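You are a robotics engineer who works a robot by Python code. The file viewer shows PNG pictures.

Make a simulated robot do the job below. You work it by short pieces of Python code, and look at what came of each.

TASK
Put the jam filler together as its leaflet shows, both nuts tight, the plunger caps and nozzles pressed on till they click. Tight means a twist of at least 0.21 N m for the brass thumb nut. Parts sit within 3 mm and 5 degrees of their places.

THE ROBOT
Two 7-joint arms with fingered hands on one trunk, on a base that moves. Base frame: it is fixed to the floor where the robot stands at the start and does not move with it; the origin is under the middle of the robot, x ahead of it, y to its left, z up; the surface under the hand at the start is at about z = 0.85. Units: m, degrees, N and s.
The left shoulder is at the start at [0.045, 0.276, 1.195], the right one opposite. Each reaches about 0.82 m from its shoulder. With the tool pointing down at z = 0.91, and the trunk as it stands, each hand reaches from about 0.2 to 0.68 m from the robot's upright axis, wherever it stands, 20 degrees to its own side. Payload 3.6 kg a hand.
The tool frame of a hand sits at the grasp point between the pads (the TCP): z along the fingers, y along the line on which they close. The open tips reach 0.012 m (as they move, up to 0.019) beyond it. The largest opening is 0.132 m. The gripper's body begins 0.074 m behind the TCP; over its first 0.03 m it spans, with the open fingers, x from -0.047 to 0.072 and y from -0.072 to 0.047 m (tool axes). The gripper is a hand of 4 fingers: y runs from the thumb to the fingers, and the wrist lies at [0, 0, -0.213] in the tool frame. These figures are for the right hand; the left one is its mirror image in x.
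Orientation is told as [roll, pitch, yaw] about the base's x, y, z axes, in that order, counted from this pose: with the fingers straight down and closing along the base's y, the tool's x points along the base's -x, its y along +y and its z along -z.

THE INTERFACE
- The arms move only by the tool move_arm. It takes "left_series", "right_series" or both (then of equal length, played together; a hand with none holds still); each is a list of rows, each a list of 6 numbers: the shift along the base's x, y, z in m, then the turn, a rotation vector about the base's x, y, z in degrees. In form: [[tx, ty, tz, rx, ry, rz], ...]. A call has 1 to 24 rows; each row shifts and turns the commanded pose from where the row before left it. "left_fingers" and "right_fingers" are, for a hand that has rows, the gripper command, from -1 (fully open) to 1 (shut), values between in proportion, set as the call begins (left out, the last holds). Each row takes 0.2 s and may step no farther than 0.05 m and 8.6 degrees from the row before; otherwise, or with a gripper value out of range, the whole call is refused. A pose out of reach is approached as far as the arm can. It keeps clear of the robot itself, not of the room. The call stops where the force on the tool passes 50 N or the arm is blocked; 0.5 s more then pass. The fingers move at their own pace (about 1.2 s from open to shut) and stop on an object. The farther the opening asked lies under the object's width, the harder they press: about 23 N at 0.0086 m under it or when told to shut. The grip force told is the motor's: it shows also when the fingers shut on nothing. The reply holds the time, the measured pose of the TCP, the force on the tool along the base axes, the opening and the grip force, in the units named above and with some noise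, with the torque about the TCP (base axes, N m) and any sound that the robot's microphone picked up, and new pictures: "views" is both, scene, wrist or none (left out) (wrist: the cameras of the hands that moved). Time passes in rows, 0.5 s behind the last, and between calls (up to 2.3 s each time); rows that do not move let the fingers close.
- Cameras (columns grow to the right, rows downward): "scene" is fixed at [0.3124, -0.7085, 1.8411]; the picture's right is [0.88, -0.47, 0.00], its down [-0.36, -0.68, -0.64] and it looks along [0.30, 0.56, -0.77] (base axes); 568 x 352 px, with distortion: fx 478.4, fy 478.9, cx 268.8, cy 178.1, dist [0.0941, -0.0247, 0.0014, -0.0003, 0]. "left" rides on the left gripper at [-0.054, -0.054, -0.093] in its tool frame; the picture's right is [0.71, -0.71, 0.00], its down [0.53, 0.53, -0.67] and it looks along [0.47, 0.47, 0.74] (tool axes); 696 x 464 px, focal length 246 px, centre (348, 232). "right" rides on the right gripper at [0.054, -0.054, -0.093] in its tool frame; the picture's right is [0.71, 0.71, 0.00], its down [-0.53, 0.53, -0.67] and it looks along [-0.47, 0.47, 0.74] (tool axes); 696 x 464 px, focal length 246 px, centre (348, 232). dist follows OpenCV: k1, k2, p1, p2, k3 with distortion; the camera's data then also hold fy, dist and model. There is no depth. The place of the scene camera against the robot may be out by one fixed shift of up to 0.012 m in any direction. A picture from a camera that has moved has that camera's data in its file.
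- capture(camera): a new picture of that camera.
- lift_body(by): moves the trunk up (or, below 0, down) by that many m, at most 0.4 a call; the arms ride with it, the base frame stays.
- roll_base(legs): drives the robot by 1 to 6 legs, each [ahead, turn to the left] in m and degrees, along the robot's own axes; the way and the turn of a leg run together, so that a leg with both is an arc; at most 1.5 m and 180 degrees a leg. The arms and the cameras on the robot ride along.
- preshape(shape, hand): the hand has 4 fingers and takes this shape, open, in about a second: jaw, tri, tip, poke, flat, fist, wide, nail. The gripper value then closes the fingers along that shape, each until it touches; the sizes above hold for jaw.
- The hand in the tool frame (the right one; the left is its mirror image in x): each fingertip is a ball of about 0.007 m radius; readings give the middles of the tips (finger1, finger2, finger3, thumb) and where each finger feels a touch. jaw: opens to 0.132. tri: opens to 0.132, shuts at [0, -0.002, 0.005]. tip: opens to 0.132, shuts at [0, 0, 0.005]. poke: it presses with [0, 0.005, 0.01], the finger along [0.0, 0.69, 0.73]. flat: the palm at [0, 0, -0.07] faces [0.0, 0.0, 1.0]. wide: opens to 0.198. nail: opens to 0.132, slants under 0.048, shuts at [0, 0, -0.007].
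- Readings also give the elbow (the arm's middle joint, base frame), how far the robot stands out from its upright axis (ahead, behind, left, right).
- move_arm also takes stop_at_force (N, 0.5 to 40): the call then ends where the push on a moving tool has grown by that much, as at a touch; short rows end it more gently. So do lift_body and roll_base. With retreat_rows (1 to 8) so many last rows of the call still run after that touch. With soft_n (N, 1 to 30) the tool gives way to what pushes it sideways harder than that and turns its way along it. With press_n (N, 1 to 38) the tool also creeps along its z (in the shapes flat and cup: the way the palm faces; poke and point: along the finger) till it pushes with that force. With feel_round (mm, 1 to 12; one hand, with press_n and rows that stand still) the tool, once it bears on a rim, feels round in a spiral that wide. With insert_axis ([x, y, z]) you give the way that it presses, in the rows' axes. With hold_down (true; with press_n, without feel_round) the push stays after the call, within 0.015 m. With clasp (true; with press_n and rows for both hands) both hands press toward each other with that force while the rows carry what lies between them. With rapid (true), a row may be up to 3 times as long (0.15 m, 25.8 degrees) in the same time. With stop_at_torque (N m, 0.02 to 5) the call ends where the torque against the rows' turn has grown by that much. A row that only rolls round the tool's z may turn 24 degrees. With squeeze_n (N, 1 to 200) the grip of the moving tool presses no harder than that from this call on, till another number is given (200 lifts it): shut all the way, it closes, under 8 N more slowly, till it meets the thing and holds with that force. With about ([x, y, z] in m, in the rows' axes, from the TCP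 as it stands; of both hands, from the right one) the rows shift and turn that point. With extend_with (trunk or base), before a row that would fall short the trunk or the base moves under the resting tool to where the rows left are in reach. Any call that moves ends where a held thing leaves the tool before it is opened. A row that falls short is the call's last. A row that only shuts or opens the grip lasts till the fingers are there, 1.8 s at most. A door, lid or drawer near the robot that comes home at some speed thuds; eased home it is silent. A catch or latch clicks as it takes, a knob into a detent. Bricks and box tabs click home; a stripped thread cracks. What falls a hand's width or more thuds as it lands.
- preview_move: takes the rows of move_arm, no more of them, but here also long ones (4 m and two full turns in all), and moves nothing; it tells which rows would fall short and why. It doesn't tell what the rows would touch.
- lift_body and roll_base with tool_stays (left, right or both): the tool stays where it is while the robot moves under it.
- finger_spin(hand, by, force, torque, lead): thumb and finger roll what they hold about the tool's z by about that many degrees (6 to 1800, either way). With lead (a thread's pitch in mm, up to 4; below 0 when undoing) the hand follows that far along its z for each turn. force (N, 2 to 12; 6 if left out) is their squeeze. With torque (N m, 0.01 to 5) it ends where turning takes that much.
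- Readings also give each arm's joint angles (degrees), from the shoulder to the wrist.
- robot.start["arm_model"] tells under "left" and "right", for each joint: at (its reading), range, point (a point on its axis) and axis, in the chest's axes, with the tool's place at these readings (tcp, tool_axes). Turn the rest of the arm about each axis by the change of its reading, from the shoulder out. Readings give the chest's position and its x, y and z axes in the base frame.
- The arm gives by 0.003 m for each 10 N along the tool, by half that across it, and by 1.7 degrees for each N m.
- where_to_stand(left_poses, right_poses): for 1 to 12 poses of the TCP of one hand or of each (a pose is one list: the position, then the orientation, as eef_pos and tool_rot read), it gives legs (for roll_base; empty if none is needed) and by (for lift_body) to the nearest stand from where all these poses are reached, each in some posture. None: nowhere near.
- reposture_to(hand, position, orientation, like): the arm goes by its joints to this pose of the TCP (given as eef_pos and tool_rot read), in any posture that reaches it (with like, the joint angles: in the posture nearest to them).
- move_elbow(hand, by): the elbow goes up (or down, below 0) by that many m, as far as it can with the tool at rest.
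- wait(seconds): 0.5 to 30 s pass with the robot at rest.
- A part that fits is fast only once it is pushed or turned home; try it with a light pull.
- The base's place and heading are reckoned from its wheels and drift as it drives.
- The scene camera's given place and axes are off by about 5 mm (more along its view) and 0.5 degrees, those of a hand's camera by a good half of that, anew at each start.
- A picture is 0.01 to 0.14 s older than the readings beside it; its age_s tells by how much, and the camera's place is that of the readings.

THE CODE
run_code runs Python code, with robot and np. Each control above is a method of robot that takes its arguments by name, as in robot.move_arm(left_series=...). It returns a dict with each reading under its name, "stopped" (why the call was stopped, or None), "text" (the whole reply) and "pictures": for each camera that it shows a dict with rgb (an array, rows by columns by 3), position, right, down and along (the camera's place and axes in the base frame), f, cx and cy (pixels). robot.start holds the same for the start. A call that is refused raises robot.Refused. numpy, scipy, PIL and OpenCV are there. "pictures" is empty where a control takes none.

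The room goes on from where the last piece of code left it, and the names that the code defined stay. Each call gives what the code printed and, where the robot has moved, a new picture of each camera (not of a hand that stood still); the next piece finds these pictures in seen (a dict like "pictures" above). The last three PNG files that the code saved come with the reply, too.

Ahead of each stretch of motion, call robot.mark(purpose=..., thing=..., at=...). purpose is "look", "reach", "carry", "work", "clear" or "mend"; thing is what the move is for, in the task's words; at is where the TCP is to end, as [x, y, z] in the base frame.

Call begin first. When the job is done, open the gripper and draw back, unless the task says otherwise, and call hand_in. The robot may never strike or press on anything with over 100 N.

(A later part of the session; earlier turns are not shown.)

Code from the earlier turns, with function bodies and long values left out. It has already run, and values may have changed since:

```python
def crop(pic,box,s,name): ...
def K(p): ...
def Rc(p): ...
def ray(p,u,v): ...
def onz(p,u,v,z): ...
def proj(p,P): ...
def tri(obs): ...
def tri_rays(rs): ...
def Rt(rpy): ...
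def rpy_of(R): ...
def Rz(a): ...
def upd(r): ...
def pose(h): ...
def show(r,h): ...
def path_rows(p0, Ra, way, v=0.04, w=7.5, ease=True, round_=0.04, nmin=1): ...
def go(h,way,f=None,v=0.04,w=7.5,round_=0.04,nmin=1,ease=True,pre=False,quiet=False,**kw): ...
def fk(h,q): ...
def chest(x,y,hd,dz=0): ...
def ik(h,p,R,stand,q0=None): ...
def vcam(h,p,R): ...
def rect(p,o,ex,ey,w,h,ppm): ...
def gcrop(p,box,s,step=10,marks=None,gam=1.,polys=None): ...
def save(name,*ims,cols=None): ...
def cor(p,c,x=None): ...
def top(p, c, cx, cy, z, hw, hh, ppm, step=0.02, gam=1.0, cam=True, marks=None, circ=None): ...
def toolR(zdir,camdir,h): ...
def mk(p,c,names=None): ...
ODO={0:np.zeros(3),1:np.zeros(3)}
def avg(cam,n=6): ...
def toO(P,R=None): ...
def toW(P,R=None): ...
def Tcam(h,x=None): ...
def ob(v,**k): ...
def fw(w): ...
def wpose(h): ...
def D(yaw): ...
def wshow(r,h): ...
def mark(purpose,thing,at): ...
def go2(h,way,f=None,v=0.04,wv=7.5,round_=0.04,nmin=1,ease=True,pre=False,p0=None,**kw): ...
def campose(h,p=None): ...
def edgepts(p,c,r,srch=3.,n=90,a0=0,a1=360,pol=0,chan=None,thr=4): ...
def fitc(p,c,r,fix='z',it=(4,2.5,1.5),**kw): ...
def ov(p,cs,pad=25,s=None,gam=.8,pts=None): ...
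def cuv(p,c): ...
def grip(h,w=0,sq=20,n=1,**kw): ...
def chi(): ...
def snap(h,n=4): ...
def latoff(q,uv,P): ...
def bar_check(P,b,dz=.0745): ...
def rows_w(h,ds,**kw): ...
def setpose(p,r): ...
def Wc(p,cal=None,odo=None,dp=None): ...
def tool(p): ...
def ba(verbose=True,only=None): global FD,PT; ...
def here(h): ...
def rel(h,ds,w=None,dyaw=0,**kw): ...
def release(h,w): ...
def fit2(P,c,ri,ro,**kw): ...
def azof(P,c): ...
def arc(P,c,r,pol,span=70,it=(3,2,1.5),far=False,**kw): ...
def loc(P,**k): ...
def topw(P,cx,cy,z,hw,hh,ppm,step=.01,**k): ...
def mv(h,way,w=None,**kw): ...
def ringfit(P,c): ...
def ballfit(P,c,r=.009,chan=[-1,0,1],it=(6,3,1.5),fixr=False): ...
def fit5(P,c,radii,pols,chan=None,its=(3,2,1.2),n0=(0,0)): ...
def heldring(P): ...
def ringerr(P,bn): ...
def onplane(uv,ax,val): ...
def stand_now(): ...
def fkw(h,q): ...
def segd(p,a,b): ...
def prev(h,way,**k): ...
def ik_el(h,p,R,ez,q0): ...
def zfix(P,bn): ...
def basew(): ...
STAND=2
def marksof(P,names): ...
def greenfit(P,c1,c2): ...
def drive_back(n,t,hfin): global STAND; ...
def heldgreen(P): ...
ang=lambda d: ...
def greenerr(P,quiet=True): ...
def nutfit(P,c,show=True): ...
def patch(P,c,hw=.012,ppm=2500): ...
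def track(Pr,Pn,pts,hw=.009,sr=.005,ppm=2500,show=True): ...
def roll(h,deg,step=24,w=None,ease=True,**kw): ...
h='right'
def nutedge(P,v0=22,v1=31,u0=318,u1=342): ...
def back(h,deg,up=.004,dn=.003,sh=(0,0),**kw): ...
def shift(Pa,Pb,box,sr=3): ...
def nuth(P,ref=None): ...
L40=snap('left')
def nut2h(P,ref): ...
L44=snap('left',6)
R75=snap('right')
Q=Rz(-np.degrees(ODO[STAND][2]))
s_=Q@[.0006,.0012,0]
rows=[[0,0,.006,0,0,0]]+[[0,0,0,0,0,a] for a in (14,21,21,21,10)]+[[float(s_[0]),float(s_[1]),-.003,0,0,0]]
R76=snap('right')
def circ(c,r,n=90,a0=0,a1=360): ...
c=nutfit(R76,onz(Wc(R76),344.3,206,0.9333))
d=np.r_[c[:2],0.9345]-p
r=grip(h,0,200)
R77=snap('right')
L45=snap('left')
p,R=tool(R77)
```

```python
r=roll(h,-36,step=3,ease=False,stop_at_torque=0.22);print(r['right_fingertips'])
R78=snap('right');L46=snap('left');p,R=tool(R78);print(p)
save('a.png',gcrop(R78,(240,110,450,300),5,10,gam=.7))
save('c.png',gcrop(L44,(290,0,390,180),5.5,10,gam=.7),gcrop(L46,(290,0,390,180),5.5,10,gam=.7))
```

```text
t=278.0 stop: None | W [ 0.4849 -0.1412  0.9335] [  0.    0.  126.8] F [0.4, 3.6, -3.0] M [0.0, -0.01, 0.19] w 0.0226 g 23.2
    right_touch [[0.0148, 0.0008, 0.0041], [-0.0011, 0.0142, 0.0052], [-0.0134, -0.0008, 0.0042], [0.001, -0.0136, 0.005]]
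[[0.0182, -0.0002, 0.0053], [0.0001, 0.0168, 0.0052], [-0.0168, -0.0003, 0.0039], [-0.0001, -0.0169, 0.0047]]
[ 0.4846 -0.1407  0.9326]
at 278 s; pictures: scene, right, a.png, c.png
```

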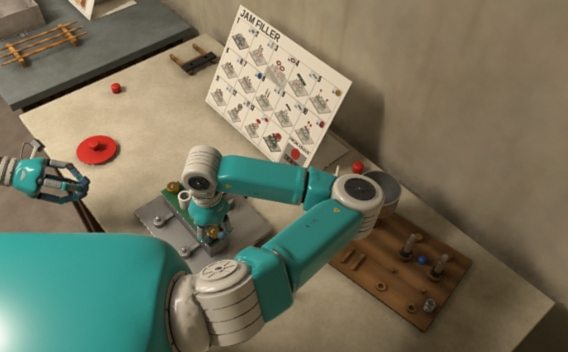

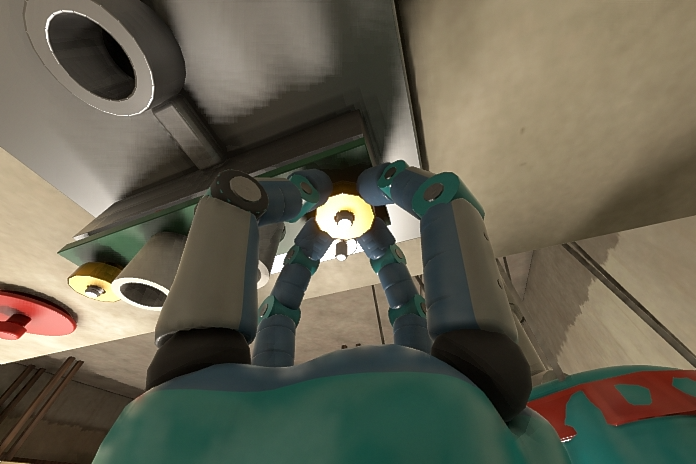

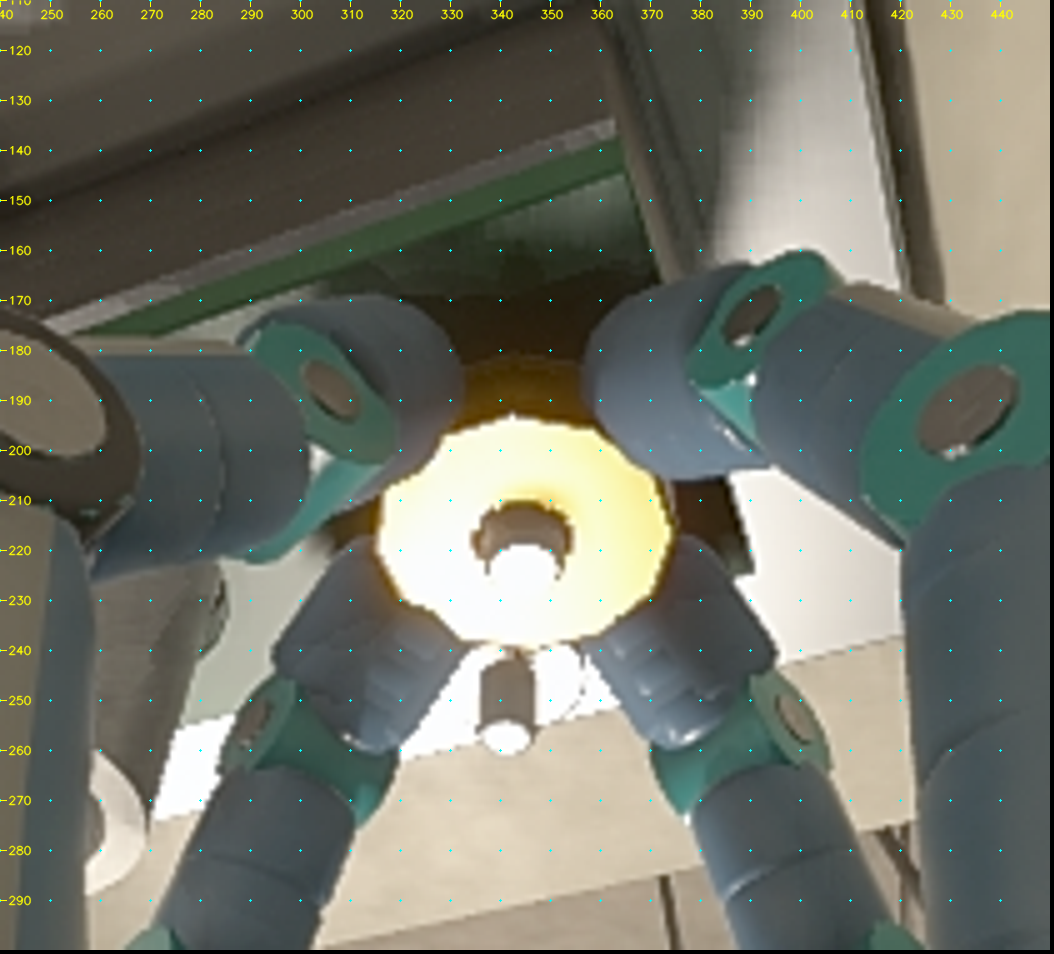

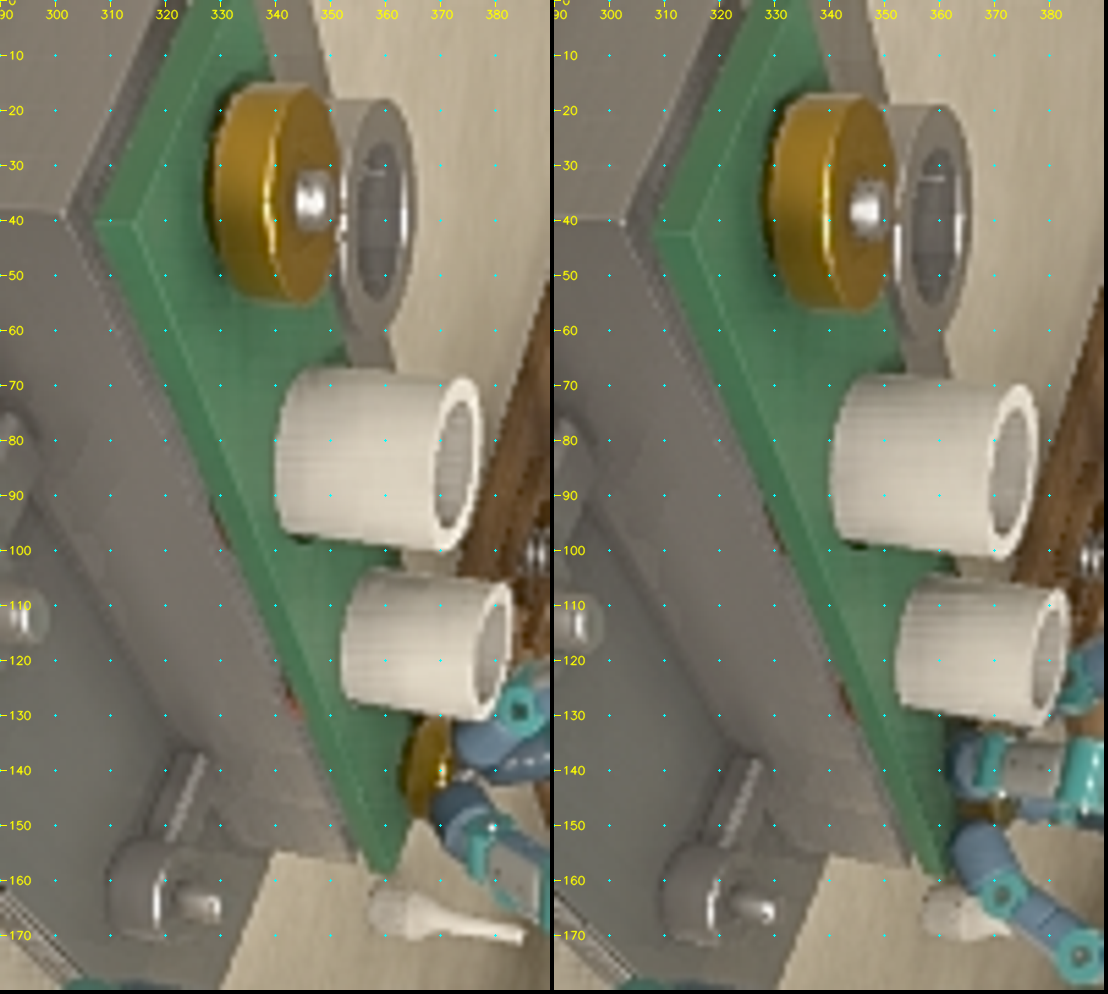

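```python
r=release(h,0.033)
r=rows_w(h,[[0,.0005,0.0003,0,0,7],[0,0,0,0,0,17],[0,0,0,0,0,10]])
r=grip(h,0,200,n=2);print(r['right_fingertips'])
R79=snap('right')
r=roll(h,-30,step=2.5,ease=False,stop_at_torque=0.27);print(r['right_fingertips'])
R80=snap('right');L47=snap('left');p,R=tool(R80);print(p)
save('a.png',gcrop(R79,(290,160,400,260),5,10,gam=.9),gcrop(R80,(290,160,400,260),5,10,gam=.9))
save('c.png',gcrop(L46,(290,0,390,180),5.5,10,gam=.7),gcrop(L47,(290,0,390,180),5.5,10,gam=.7))
```

```text
t=280.0 stop: None | W [ 0.4837 -0.1414  0.9342] [ -0.2   0.1 126.6] F [-0.1, -0.8, -0.2] M [-0.03, 0.0, 0.0] w 0.0345 g 0.0
t=281.0 stop: None | W [ 0.4834 -0.1409  0.9337] [  0.    0.  160.8] F [-0.4, -0.1, 0.8] M [0.02, -0.03, -0.03] w 0.0345 g 0.2
t=282.1 stop: None | W [ 0.4849 -0.1408  0.9326] [ -0.1   0.  160.7] F [-0.8, 1.0, 0.3] M [-0.01, -0.06, -0.02] w 0.027 g 16.3
    right_touch [[0.0154, -0.0003, 0.005], [0.0002, 0.0146, 0.004], [-0.0129, -0.0003, 0.0044], [0.0009, -0.0141, 0.004]]
[[0.0194, -0.0007, 0.0048], [0.0003, 0.0178, 0.0038], [-0.0172, 0.0003, 0.0038], [-0.0001, -0.0179, 0.0045]]
t=286.8 stop: stopped in row 12 (right hand): the torque grew by the amount asked; the commanded pose is now the measured one | W [ 0.4842 -0.1411  0.9318] [ -0.1   0.1 131.7] F [0.0, 0.7, 1.6] M [0.0, -0.05, 0.24] w 0.0263 g 22.9
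   > stopped in row 12 (right hand): the torque grew by the amount asked; the commanded pose is now the measured one
    right_touch [[0.0136, -0.0003, 0.0039], [-0.0002, 0.0129, 0.0044], [-0.0134, -0.0003, 0.0042], [-0.0006, -0.0145, 0.0043]]
[[0.0168, -0.0004, 0.0042], [0.0005, 0.0169, 0.0039], [-0.0172, 0.0003, 0.0038], [-0.0005, -0.0172, 0.004]]
[ 0.4853 -0.1412  0.9319]
at 287 s; pictures: scene, right, a.png, c.png
```

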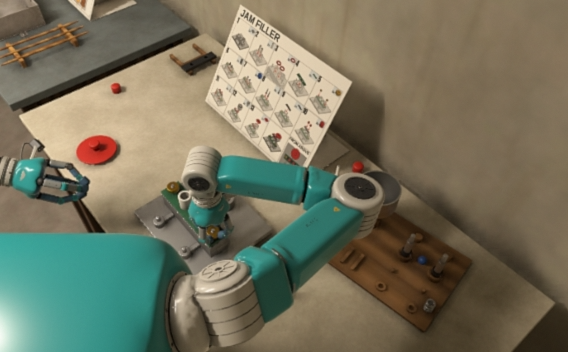

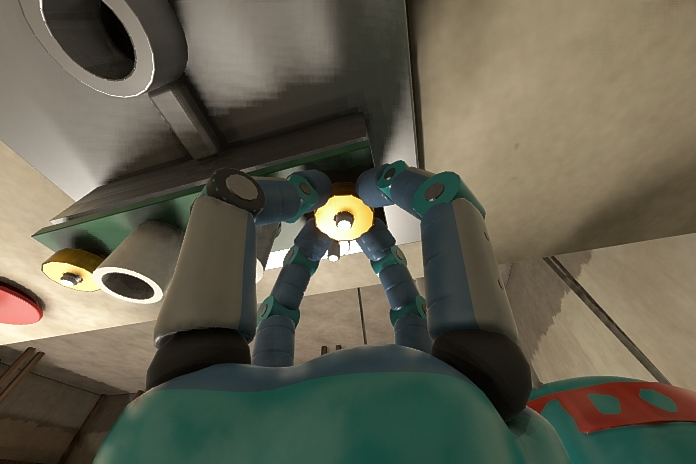

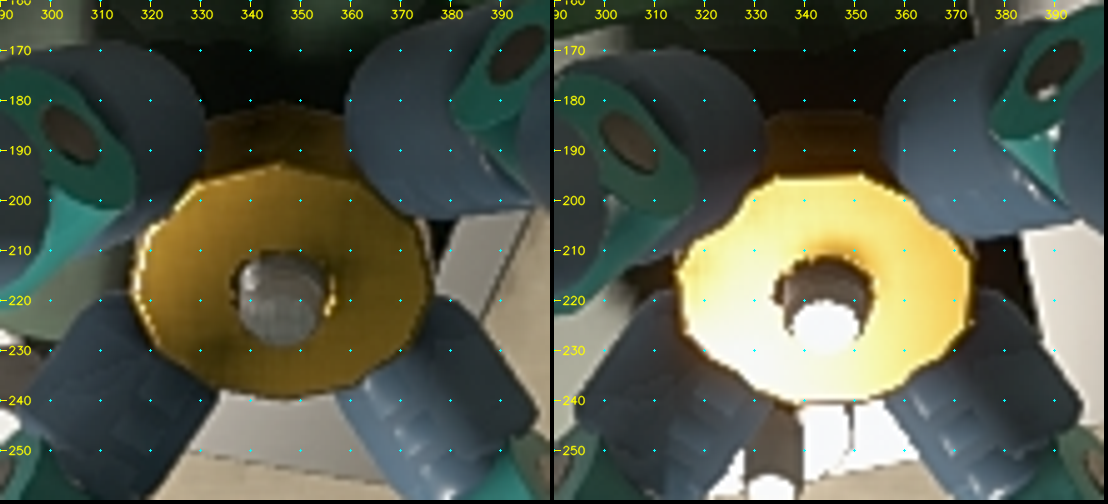

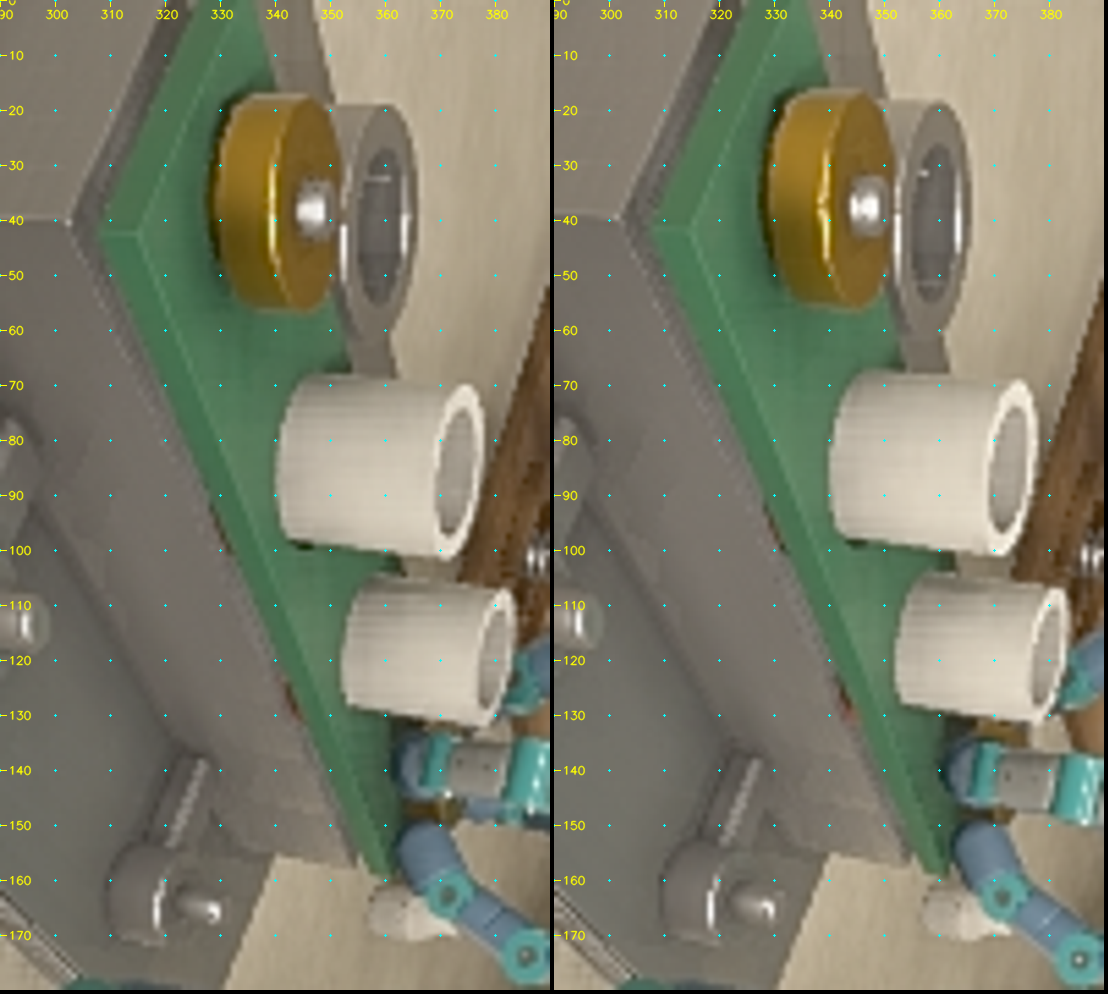

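```python
r=rows_w(h,[[0,0,0,0,0,-2.2]]*3+[[0,0,0]]*2);print(r['text'])
R81=snap('right')
save('a.png',gcrop(R80,(290,160,400,260),5,10,gam=.9),gcrop(R81,(290,160,400,260),5,10,gam=.9))
```

```text
t=288.3 stop: None | W [ 0.4841 -0.1412  0.9319] [ -0.2   0.3 125.4] F [2.5, 1.0, -0.7] M [0.06, 0.01, 0.3] w 0.0263 g 23.1
    right_touch [[0.0132, 0.0003, 0.0036], [-0.0007, 0.0128, 0.0037], [-0.0134, 0.0005, 0.0042], [0.0004, -0.0138, 0.0038]]
clock: 288.3
left_eef_pos: [0.2712, 0.0476, 1.0165]
left_tool_rot: [-56.5, 39.8, 89.8]
left_ft_force: [-0.6, 0.5, -0.2]
left_mean force: [0.01, 0.18, -0.07]
left_moment: [0.02, 0.02, 0.01]
left_gripper_width: 0.0058
left_grip_force: 0.1
left_shape: jaw
left_fingertips: [[-0.0106, 0.0008, 0.0053], [-0.0001, 0.0108, 0.0053], [0.0101, -0.0002, 0.0045], [0.0002, -0.0101, 0.0061]]
left_joint angles: [104.6, 62.8, -123.3, 123.8, -124.9, -19.1, 73.1]
left_elbow: [-0.1222, 0.1354, 1.2979]
right_eef_pos: [0.4915, -0.1286, 0.9319]
right_tool_rot: [-0.2, 0.3, 127.3]
right_ft_force: [2.5, 1.0, -0.7]
right_mean force: [3.03, 1.34, 0.08]
right_moment: [0.06, 0.01, 0.3]
right_gripper_width: 0.0263
right_grip_force: 23.1
right_shape: jaw
right_fingertips: [[0.0168, -0.0004, 0.0042], [0.0005, 0.0169, 0.0039], [-0.0172, 0.0003, 0.0038], [-0.0005, -0.0172, 0.004]]
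right_touch: [[0.0132, 0.0003, 0.0036], [-0.0007, 0.0128, 0.0037], [-0.0134, 0.0005, 0.0042], [0.0004, -0.0138, 0.0038]]
right_joint angles: [57.8, 57.7, -56.8, 133.1, -100.4, 96.8, 109.1]
right_elbow: [0.7123, -0.313, 1.1204]
right joints allow a turn about the tool's z of: [60.0, -280.0]
trunk travel left (down, up): [-0.453, 0.222]
robot x, y, heading: [0.1592, -0.3195, 62.7]
stands out: [0.48, 0.259, 0.534, 0.559]
chest position: [0.1596, -0.3152, 1.1762]
chest axes: [[0.4563, 0.8896, -0.0212], [-0.8898, 0.4564, 0.0002], [0.0099, 0.0188, 0.9998]]
at 288 s; pictures: scene, right, a.png
```

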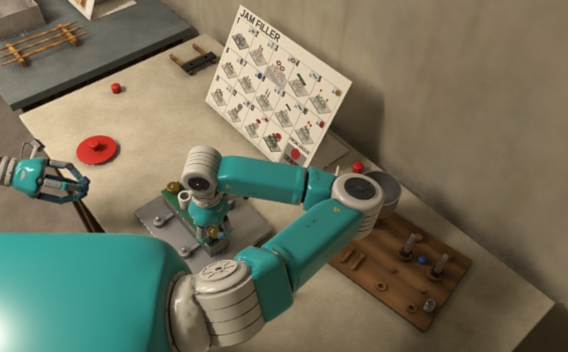

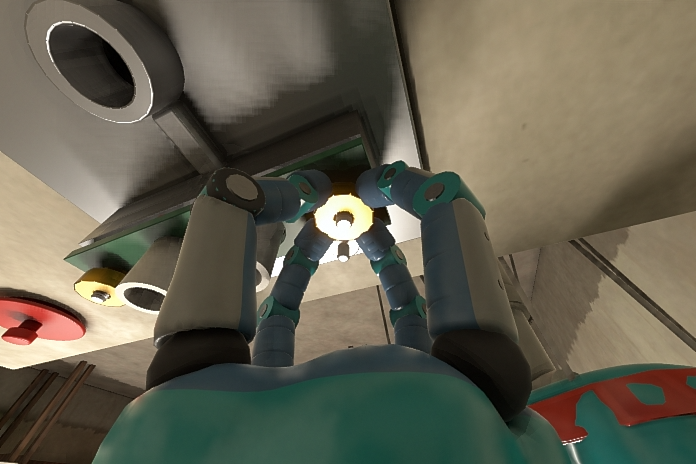

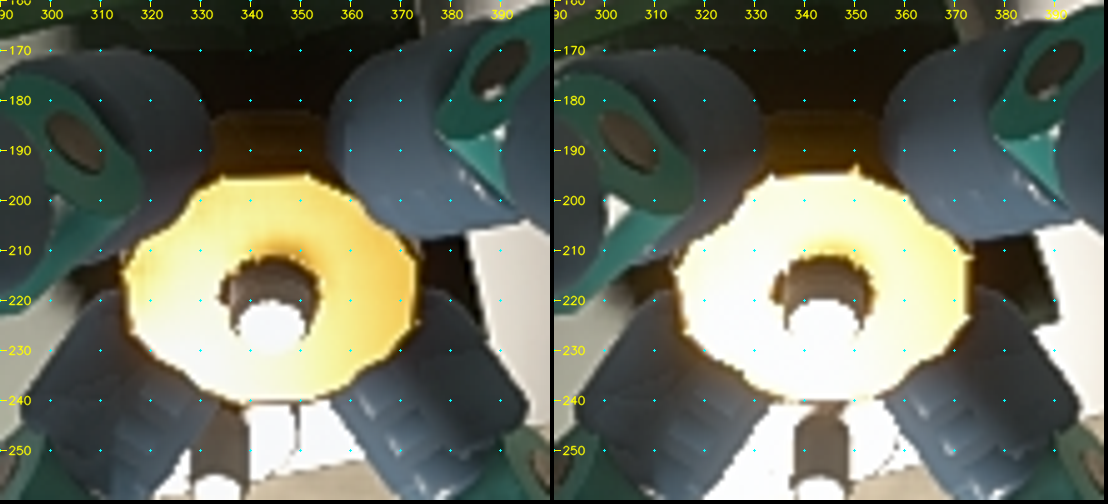

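```python
r=release(h,0.035)
mark('reach','brass nut on the left stud',[0.4532,0.0199,0.934])
p,R=toW(*here(h))
way=[([p[0],p[1],0.985],D(130)),([0.4532,0.0199,0.985],D(160)),([0.4532,0.0199,0.950],D(162))]
r=mv(h,way,w=0.038,round_=0.025);print(r['right_joint angles'])
R82=snap('right');L48=snap('left');p,R=tool(R82);print(p)
save('a.png',gcrop(R82,(240,110,450,300),5,10,marks=proj(Wc(R82),p+R[:,2]*(p[2]-.9365)),gam=.7))
save('c.png',gcrop(L48,(290,0,420,180),5.5,10,gam=.7))
```

```text
t=289.3 stop: None | W [ 0.4846 -0.1417  0.9321] [  0.    0.2 125. ] F [0.0, -0.6, 0.6] M [0.01, 0.02, -0.01] w 0.035 g 0.1
t=291.4 stop: None | W [0.4517 0.0206 0.9482] [ -0.2   0.1 161.8] F [0.5, 0.7, -0.7] M [0.01, 0.0, -0.03] w 0.0387 g 0.1
[75.0, 36.4, -64.7, 97.6, -98.7, 94.6, 63.1]
[0.4517 0.0199 0.9479]
at 291 s; pictures: scene, right, a.png, c.png
```

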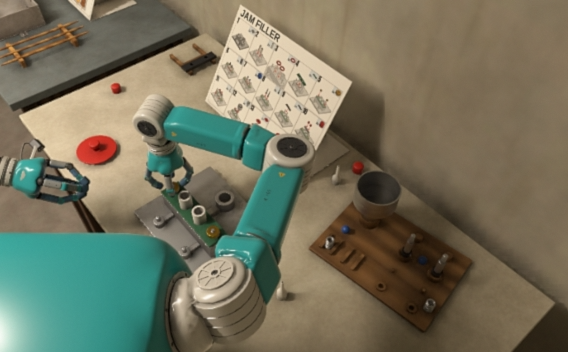

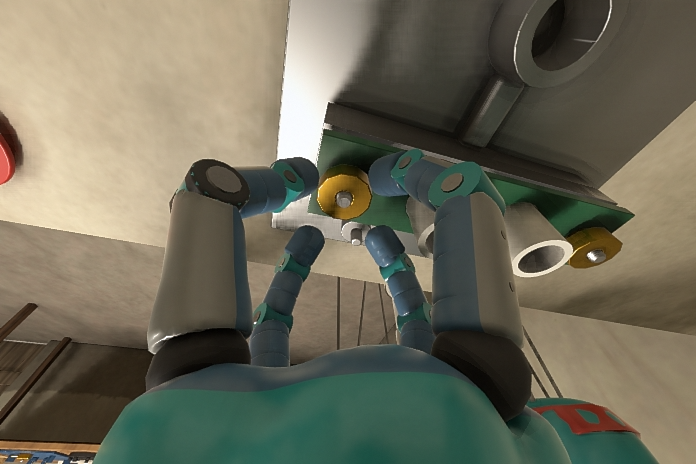

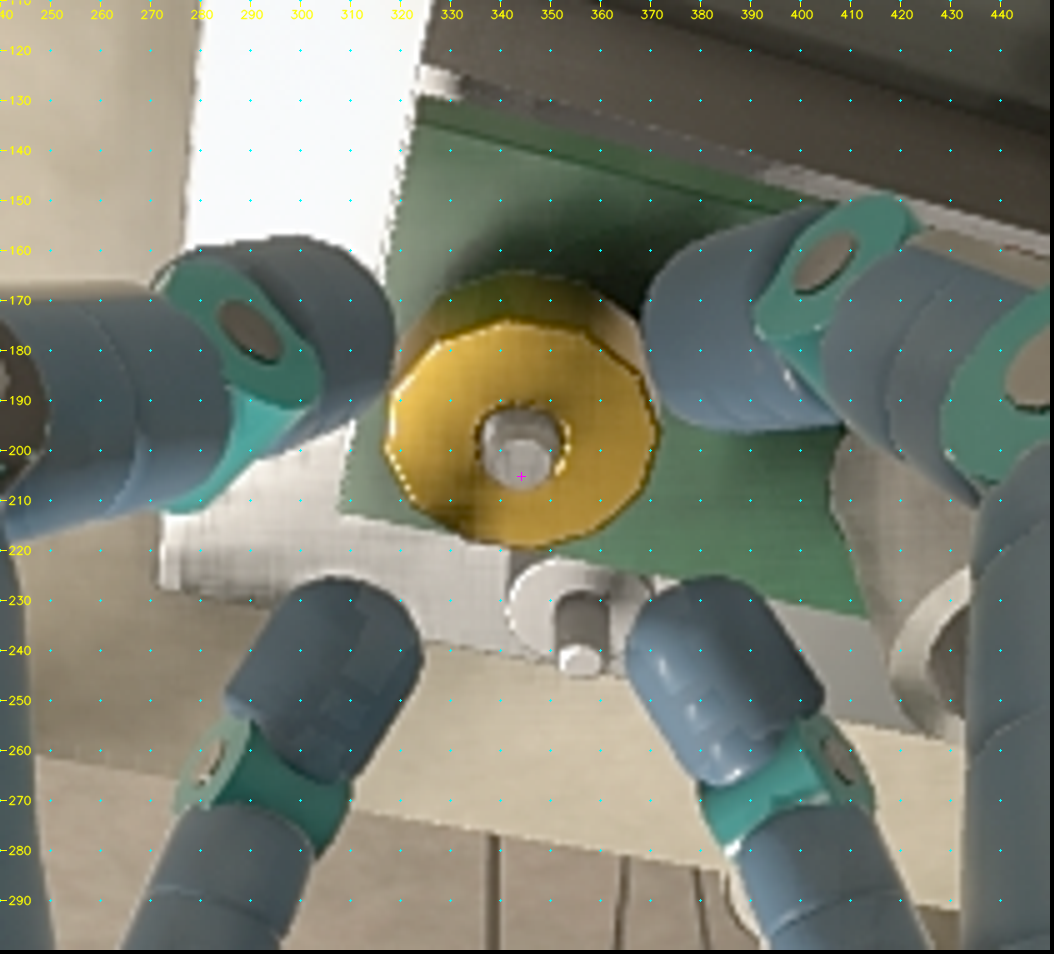

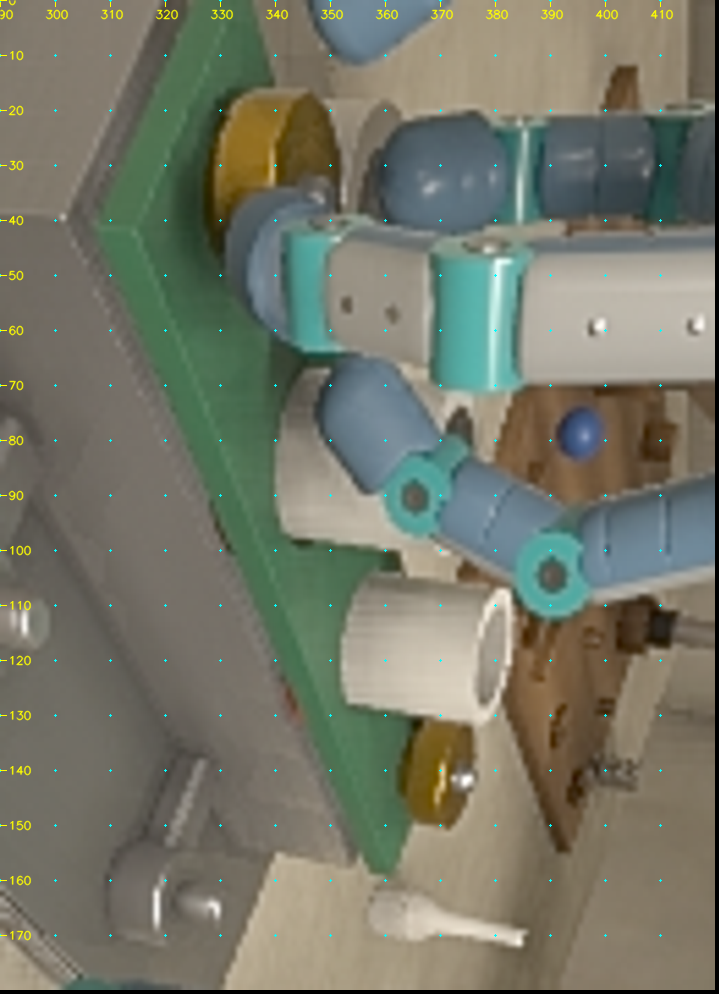

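```python
c=nutfit(R82,onz(Wc(R82),344.3,197.5,0.9337));print(c,onz(Wc(R82),343.8,202.8,0.9365))
p,R=tool(R82);d=np.r_[c[:2],0.9345]-p;d[:2]*=.85;print(d)
mark('work','brass nut on the left stud, tightened',[0.4532,0.0199,0.934])
r=rows_w(h,[d*[1,1,.2],d*[0,0,.5],d*[0,0,.3]])
r=grip(h,0,200,n=2);print(r['right_fingertips'])
R83=snap('right')
r=roll(h,-36,step=3,ease=False,stop_at_torque=0.30);print(r['right_fingertips'])
R84=snap('right');L49=snap('left');p,R=tool(R84);print(p)
save('a.png',gcrop(R83,(290,160,400,260),5,10,gam=.9),gcrop(R84,(290,160,400,260),5,10,gam=.9))
save('c.png',gcrop(L48,(290,0,390,180),5.5,10,gam=.7),gcrop(L49,(290,0,390,180),5.5,10,gam=.7))
```

```text
(array([0.4539, 0.0211, 0.9337]), 0.01374, 90, 0.13) (array([0.4538, 0.0212, 0.9337]), np.float64(0.00473184621374584), 59, 0.09)
[0.4539 0.0211 0.9337] [0.453  0.0208 0.9365]
[ 0.0018  0.0011 -0.0134]
t=292.4 stop: None | W [0.4554 0.0222 0.9367] [ -0.3   0.  161.7] F [0.1, 0.5, 0.1] M [-0.01, 0.0, 0.01] w 0.0387 g 0.0
t=293.8 stop: None | W [0.4541 0.0219 0.9348] [ -0.2   0.  161.7] F [-0.6, -1.2, -0.3] M [0.0, 0.02, -0.03] w 0.0202 g 16.2
    right_touch [[0.0128, -0.0002, 0.0049], [0.0003, 0.0145, 0.0048], [-0.0149, -0.0003, 0.0045], [-0.0001, -0.0114, 0.0046]]
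[[0.0161, 0.0004, 0.0047], [0.0005, 0.0187, 0.0051], [-0.0177, 0.0001, 0.0049], [0.0001, -0.015, 0.0046]]
t=297.1 stop: None | W [0.4553 0.0201 0.9349] [  0.   -0.2 126.1] F [-0.5, -4.7, -0.4] M [-0.02, 0.06, 0.16] w 0.0208 g 22.7
    right_touch [[0.0123, -0.0001, 0.0047], [-0.0007, 0.0162, 0.0052], [-0.0142, -0.0004, 0.0054], [0.0003, -0.0111, 0.0038]]
[[0.0161, 0.0004, 0.0047], [0.0005, 0.0187, 0.0051], [-0.0177, 0.0001, 0.0049], [0.0002, -0.0147, 0.004]]
[0.4555 0.0202 0.935 ]
at 297 s; pictures: scene, right, a.png, c.png
```

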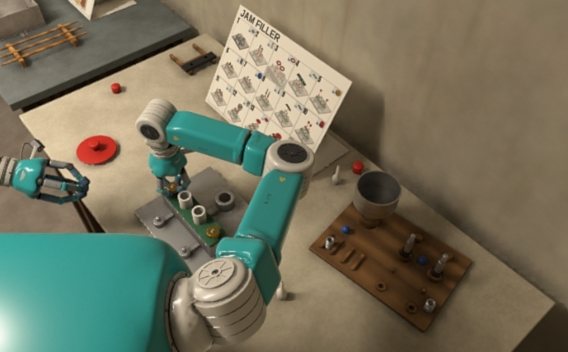

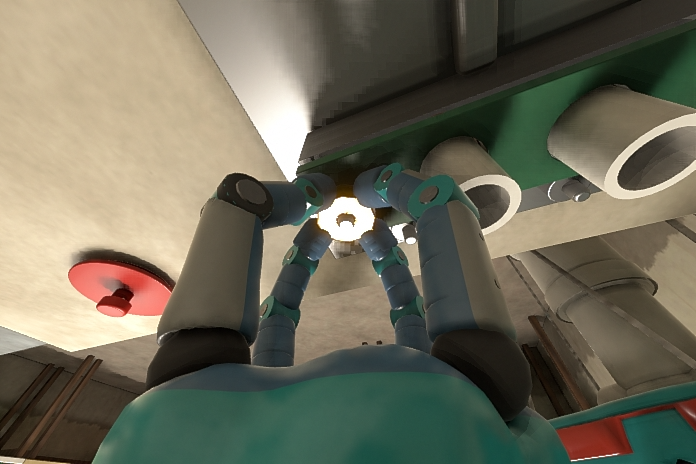

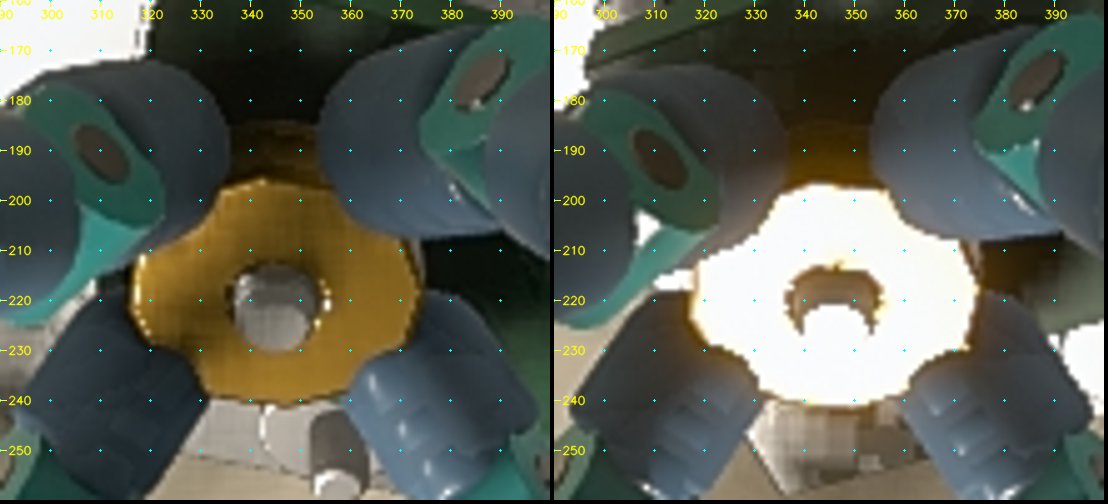

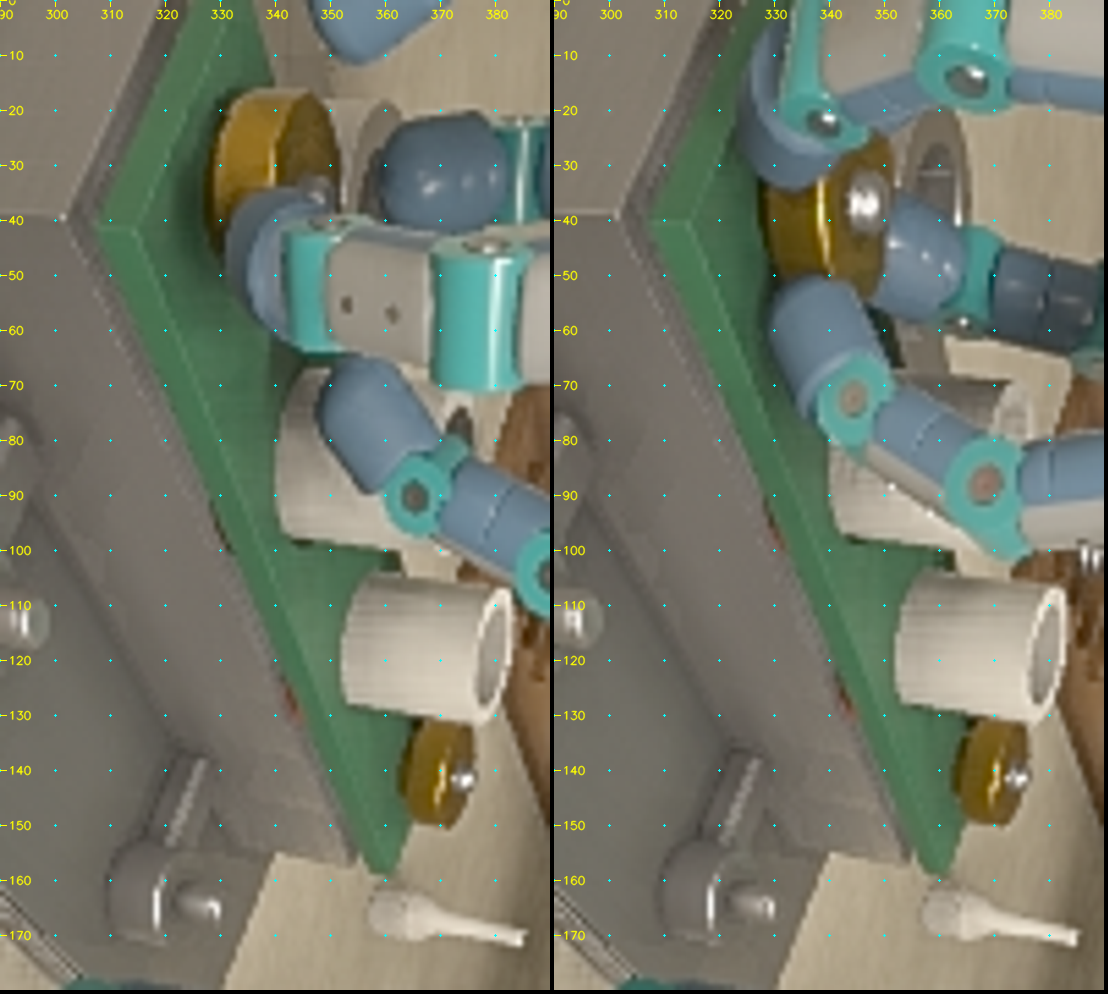

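```python
r=release(h,0.033)
r=rows_w(h,[[-.0005,-.0005,-0.0008,0,0,8],[0,0,0,0,0,18],[0,0,0,0,0,11]])
r=grip(h,0,200,n=2);print(r['right_fingertips'])
R85=snap('right')
r=roll(h,-37.5,step=2.5,ease=False,stop_at_torque=0.31);print(r['right_fingertips'])
R86=snap('right');L50=snap('left');p,R=tool(R86);print(p)
save('a.png',gcrop(R85,(290,160,400,260),5,10,gam=.9),gcrop(R86,(290,160,400,260),5,10,gam=.9))
save('c.png',gcrop(L48,(290,0,390,180),5.5,10,gam=.7),gcrop(L50,(290,0,390,180),5.5,10,gam=.7))
```

```text
t=299.2 stop: None | W [0.4545 0.0201 0.9347] [  0.1   0.  126.3] F [-0.4, -0.9, 0.4] M [-0.01, 0.0, -0.01] w 0.0331 g 0.0
t=300.3 stop: None | W [0.4547 0.0218 0.9355] [  0.   -0.1 162.9] F [0.1, 0.5, 0.0] M [0.05, -0.01, 0.01] w 0.0338 g 0.0
t=302.1 stop: None | W [0.4559 0.0206 0.9354] [  0.1  -0.2 162.9] F [-0.5, -0.2, -1.1] M [-0.02, 0.02, 0.09] w 0.0235 g 22.8
    right_touch [[0.0112, 0.0, 0.0041], [0.0002, 0.0154, 0.0047], [-0.0158, 0.0001, 0.0041], [0.0001, -0.0119, 0.0042]]
[[0.0145, 0.0, 0.0033], [0.0004, 0.019, 0.0052], [-0.0192, 0.0008, 0.0051], [0.0, -0.0156, 0.0038]]
t=305.5 stop: None | W [0.456  0.0188 0.9343] [ -0.1  -0.1 125.7] F [0.3, -3.8, -1.7] M [0.01, 0.0, 0.26] w 0.0233 g 22.9
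    right_touch [[0.0128, 0.0013, 0.0038], [-0.0008, 0.0148, 0.0051], [-0.0164, -0.0012, 0.0037], [0.0006, -0.0121, 0.0038]]
[[0.0145, 0.0, 0.0033], [0.0004, 0.019, 0.0052], [-0.0192, 0.0008, 0.0051], [0.0, -0.0156, 0.0038]]
[0.4557 0.019  0.9344]
at 305 s; pictures: scene, a.png, c.png
```

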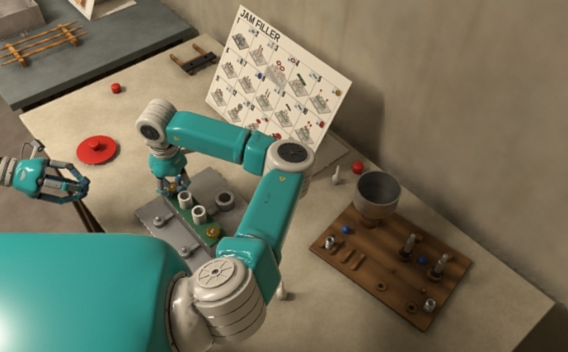

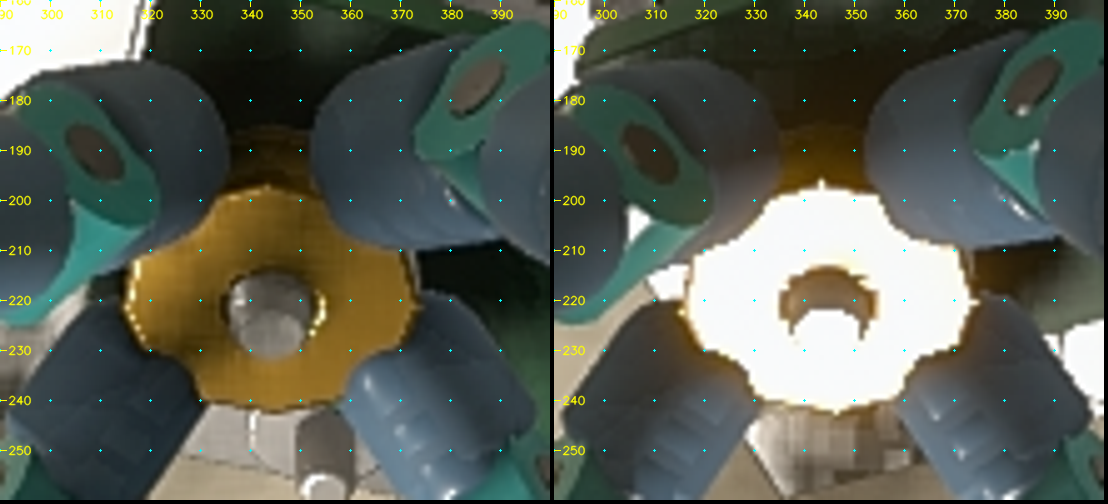

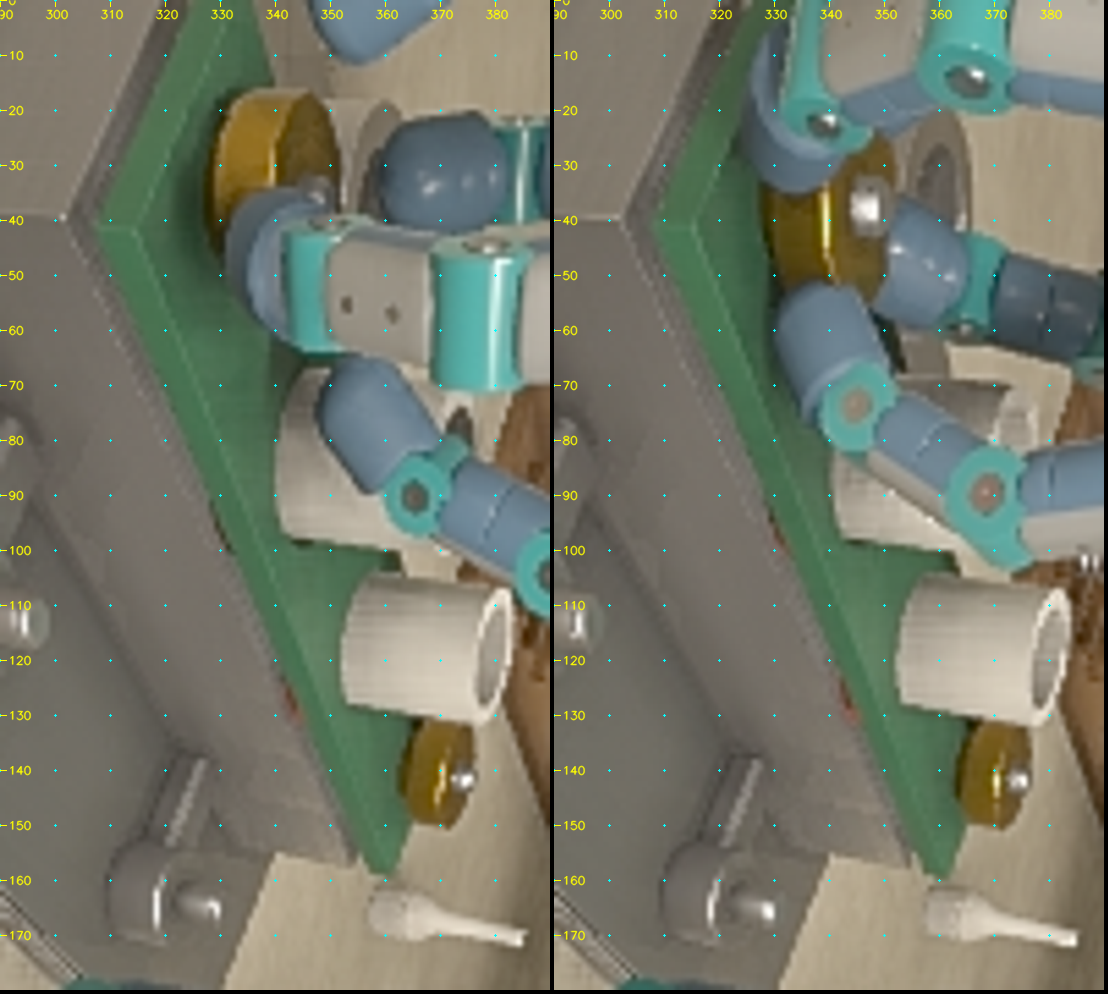

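```python
r=release(h,0.033)
r=rows_w(h,[[-.0005,-.0003,-0.0008,0,0,8],[0,0,0,0,0,14],[0,0,0,0,0,6]])
r=grip(h,0,200,n=2);print(r['right_fingertips'])
R87=snap('right')
r=roll(h,-22.5,step=2.5,ease=False,stop_at_torque=0.33);print(r['right_fingertips'])
R88=snap('right');L51=snap('left');p,R=tool(R88);print(p)
save('a.png',gcrop(R87,(290,160,400,260),5,10,gam=.9),gcrop(R88,(290,160,400,260),5,10,gam=.9))
save('c.png',gcrop(L48,(290,0,390,180),5.5,10,gam=.7),gcrop(L51,(290,0,390,180),5.5,10,gam=.7))
```

```text
t=307.2 stop: None | W [0.4556 0.0189 0.9347] [ -0.1  -0.1 125.7] F [-0.4, 0.1, -0.5] M [-0.02, -0.01, 0.0] w 0.0335 g 0.0
t=309.1 stop: None | W [0.4543 0.021  0.9346] [ -0.1   0.1 153.5] F [0.2, -0.4, -0.7] M [-0.02, -0.01, 0.02] w 0.0335 g 0.1
t=310.9 stop: None | W [0.454  0.0198 0.9342] [  0.   -0.1 153. ] F [-0.7, 0.0, -2.5] M [-0.02, 0.02, -0.22] w 0.0258 g 22.8
    right_touch [[0.0144, -0.0007, 0.0037], [0.0012, 0.0152, 0.0059], [-0.015, 0.0018, 0.0034], [-0.0012, -0.0131, 0.0034]]
[[0.0172, 0.0, 0.0039], [-0.0003, 0.0196, 0.0046], [-0.0174, 0.0008, 0.0039], [0.0004, -0.0164, 0.004]]
t=314.0 stop: None | W [0.4538 0.0198 0.9344] [  0.1  -0.1 131.4] F [-2.7, -0.6, -0.2] M [-0.04, 0.01, 0.22] w 0.0254 g 22.9
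    right_touch [[0.0136, 0.0, 0.0042], [-0.0003, 0.0142, 0.0055], [-0.0138, -0.0003, 0.0044], [0.0001, -0.0123, 0.0045]]
[[0.0172, 0.0, 0.0039], [-0.0001, 0.0179, 0.0048], [-0.0167, 0.0007, 0.0043], [0.0004, -0.0164, 0.004]]
[0.4535 0.0194 0.9339]
at 314 s; pictures: scene, right, a.png, c.png
```

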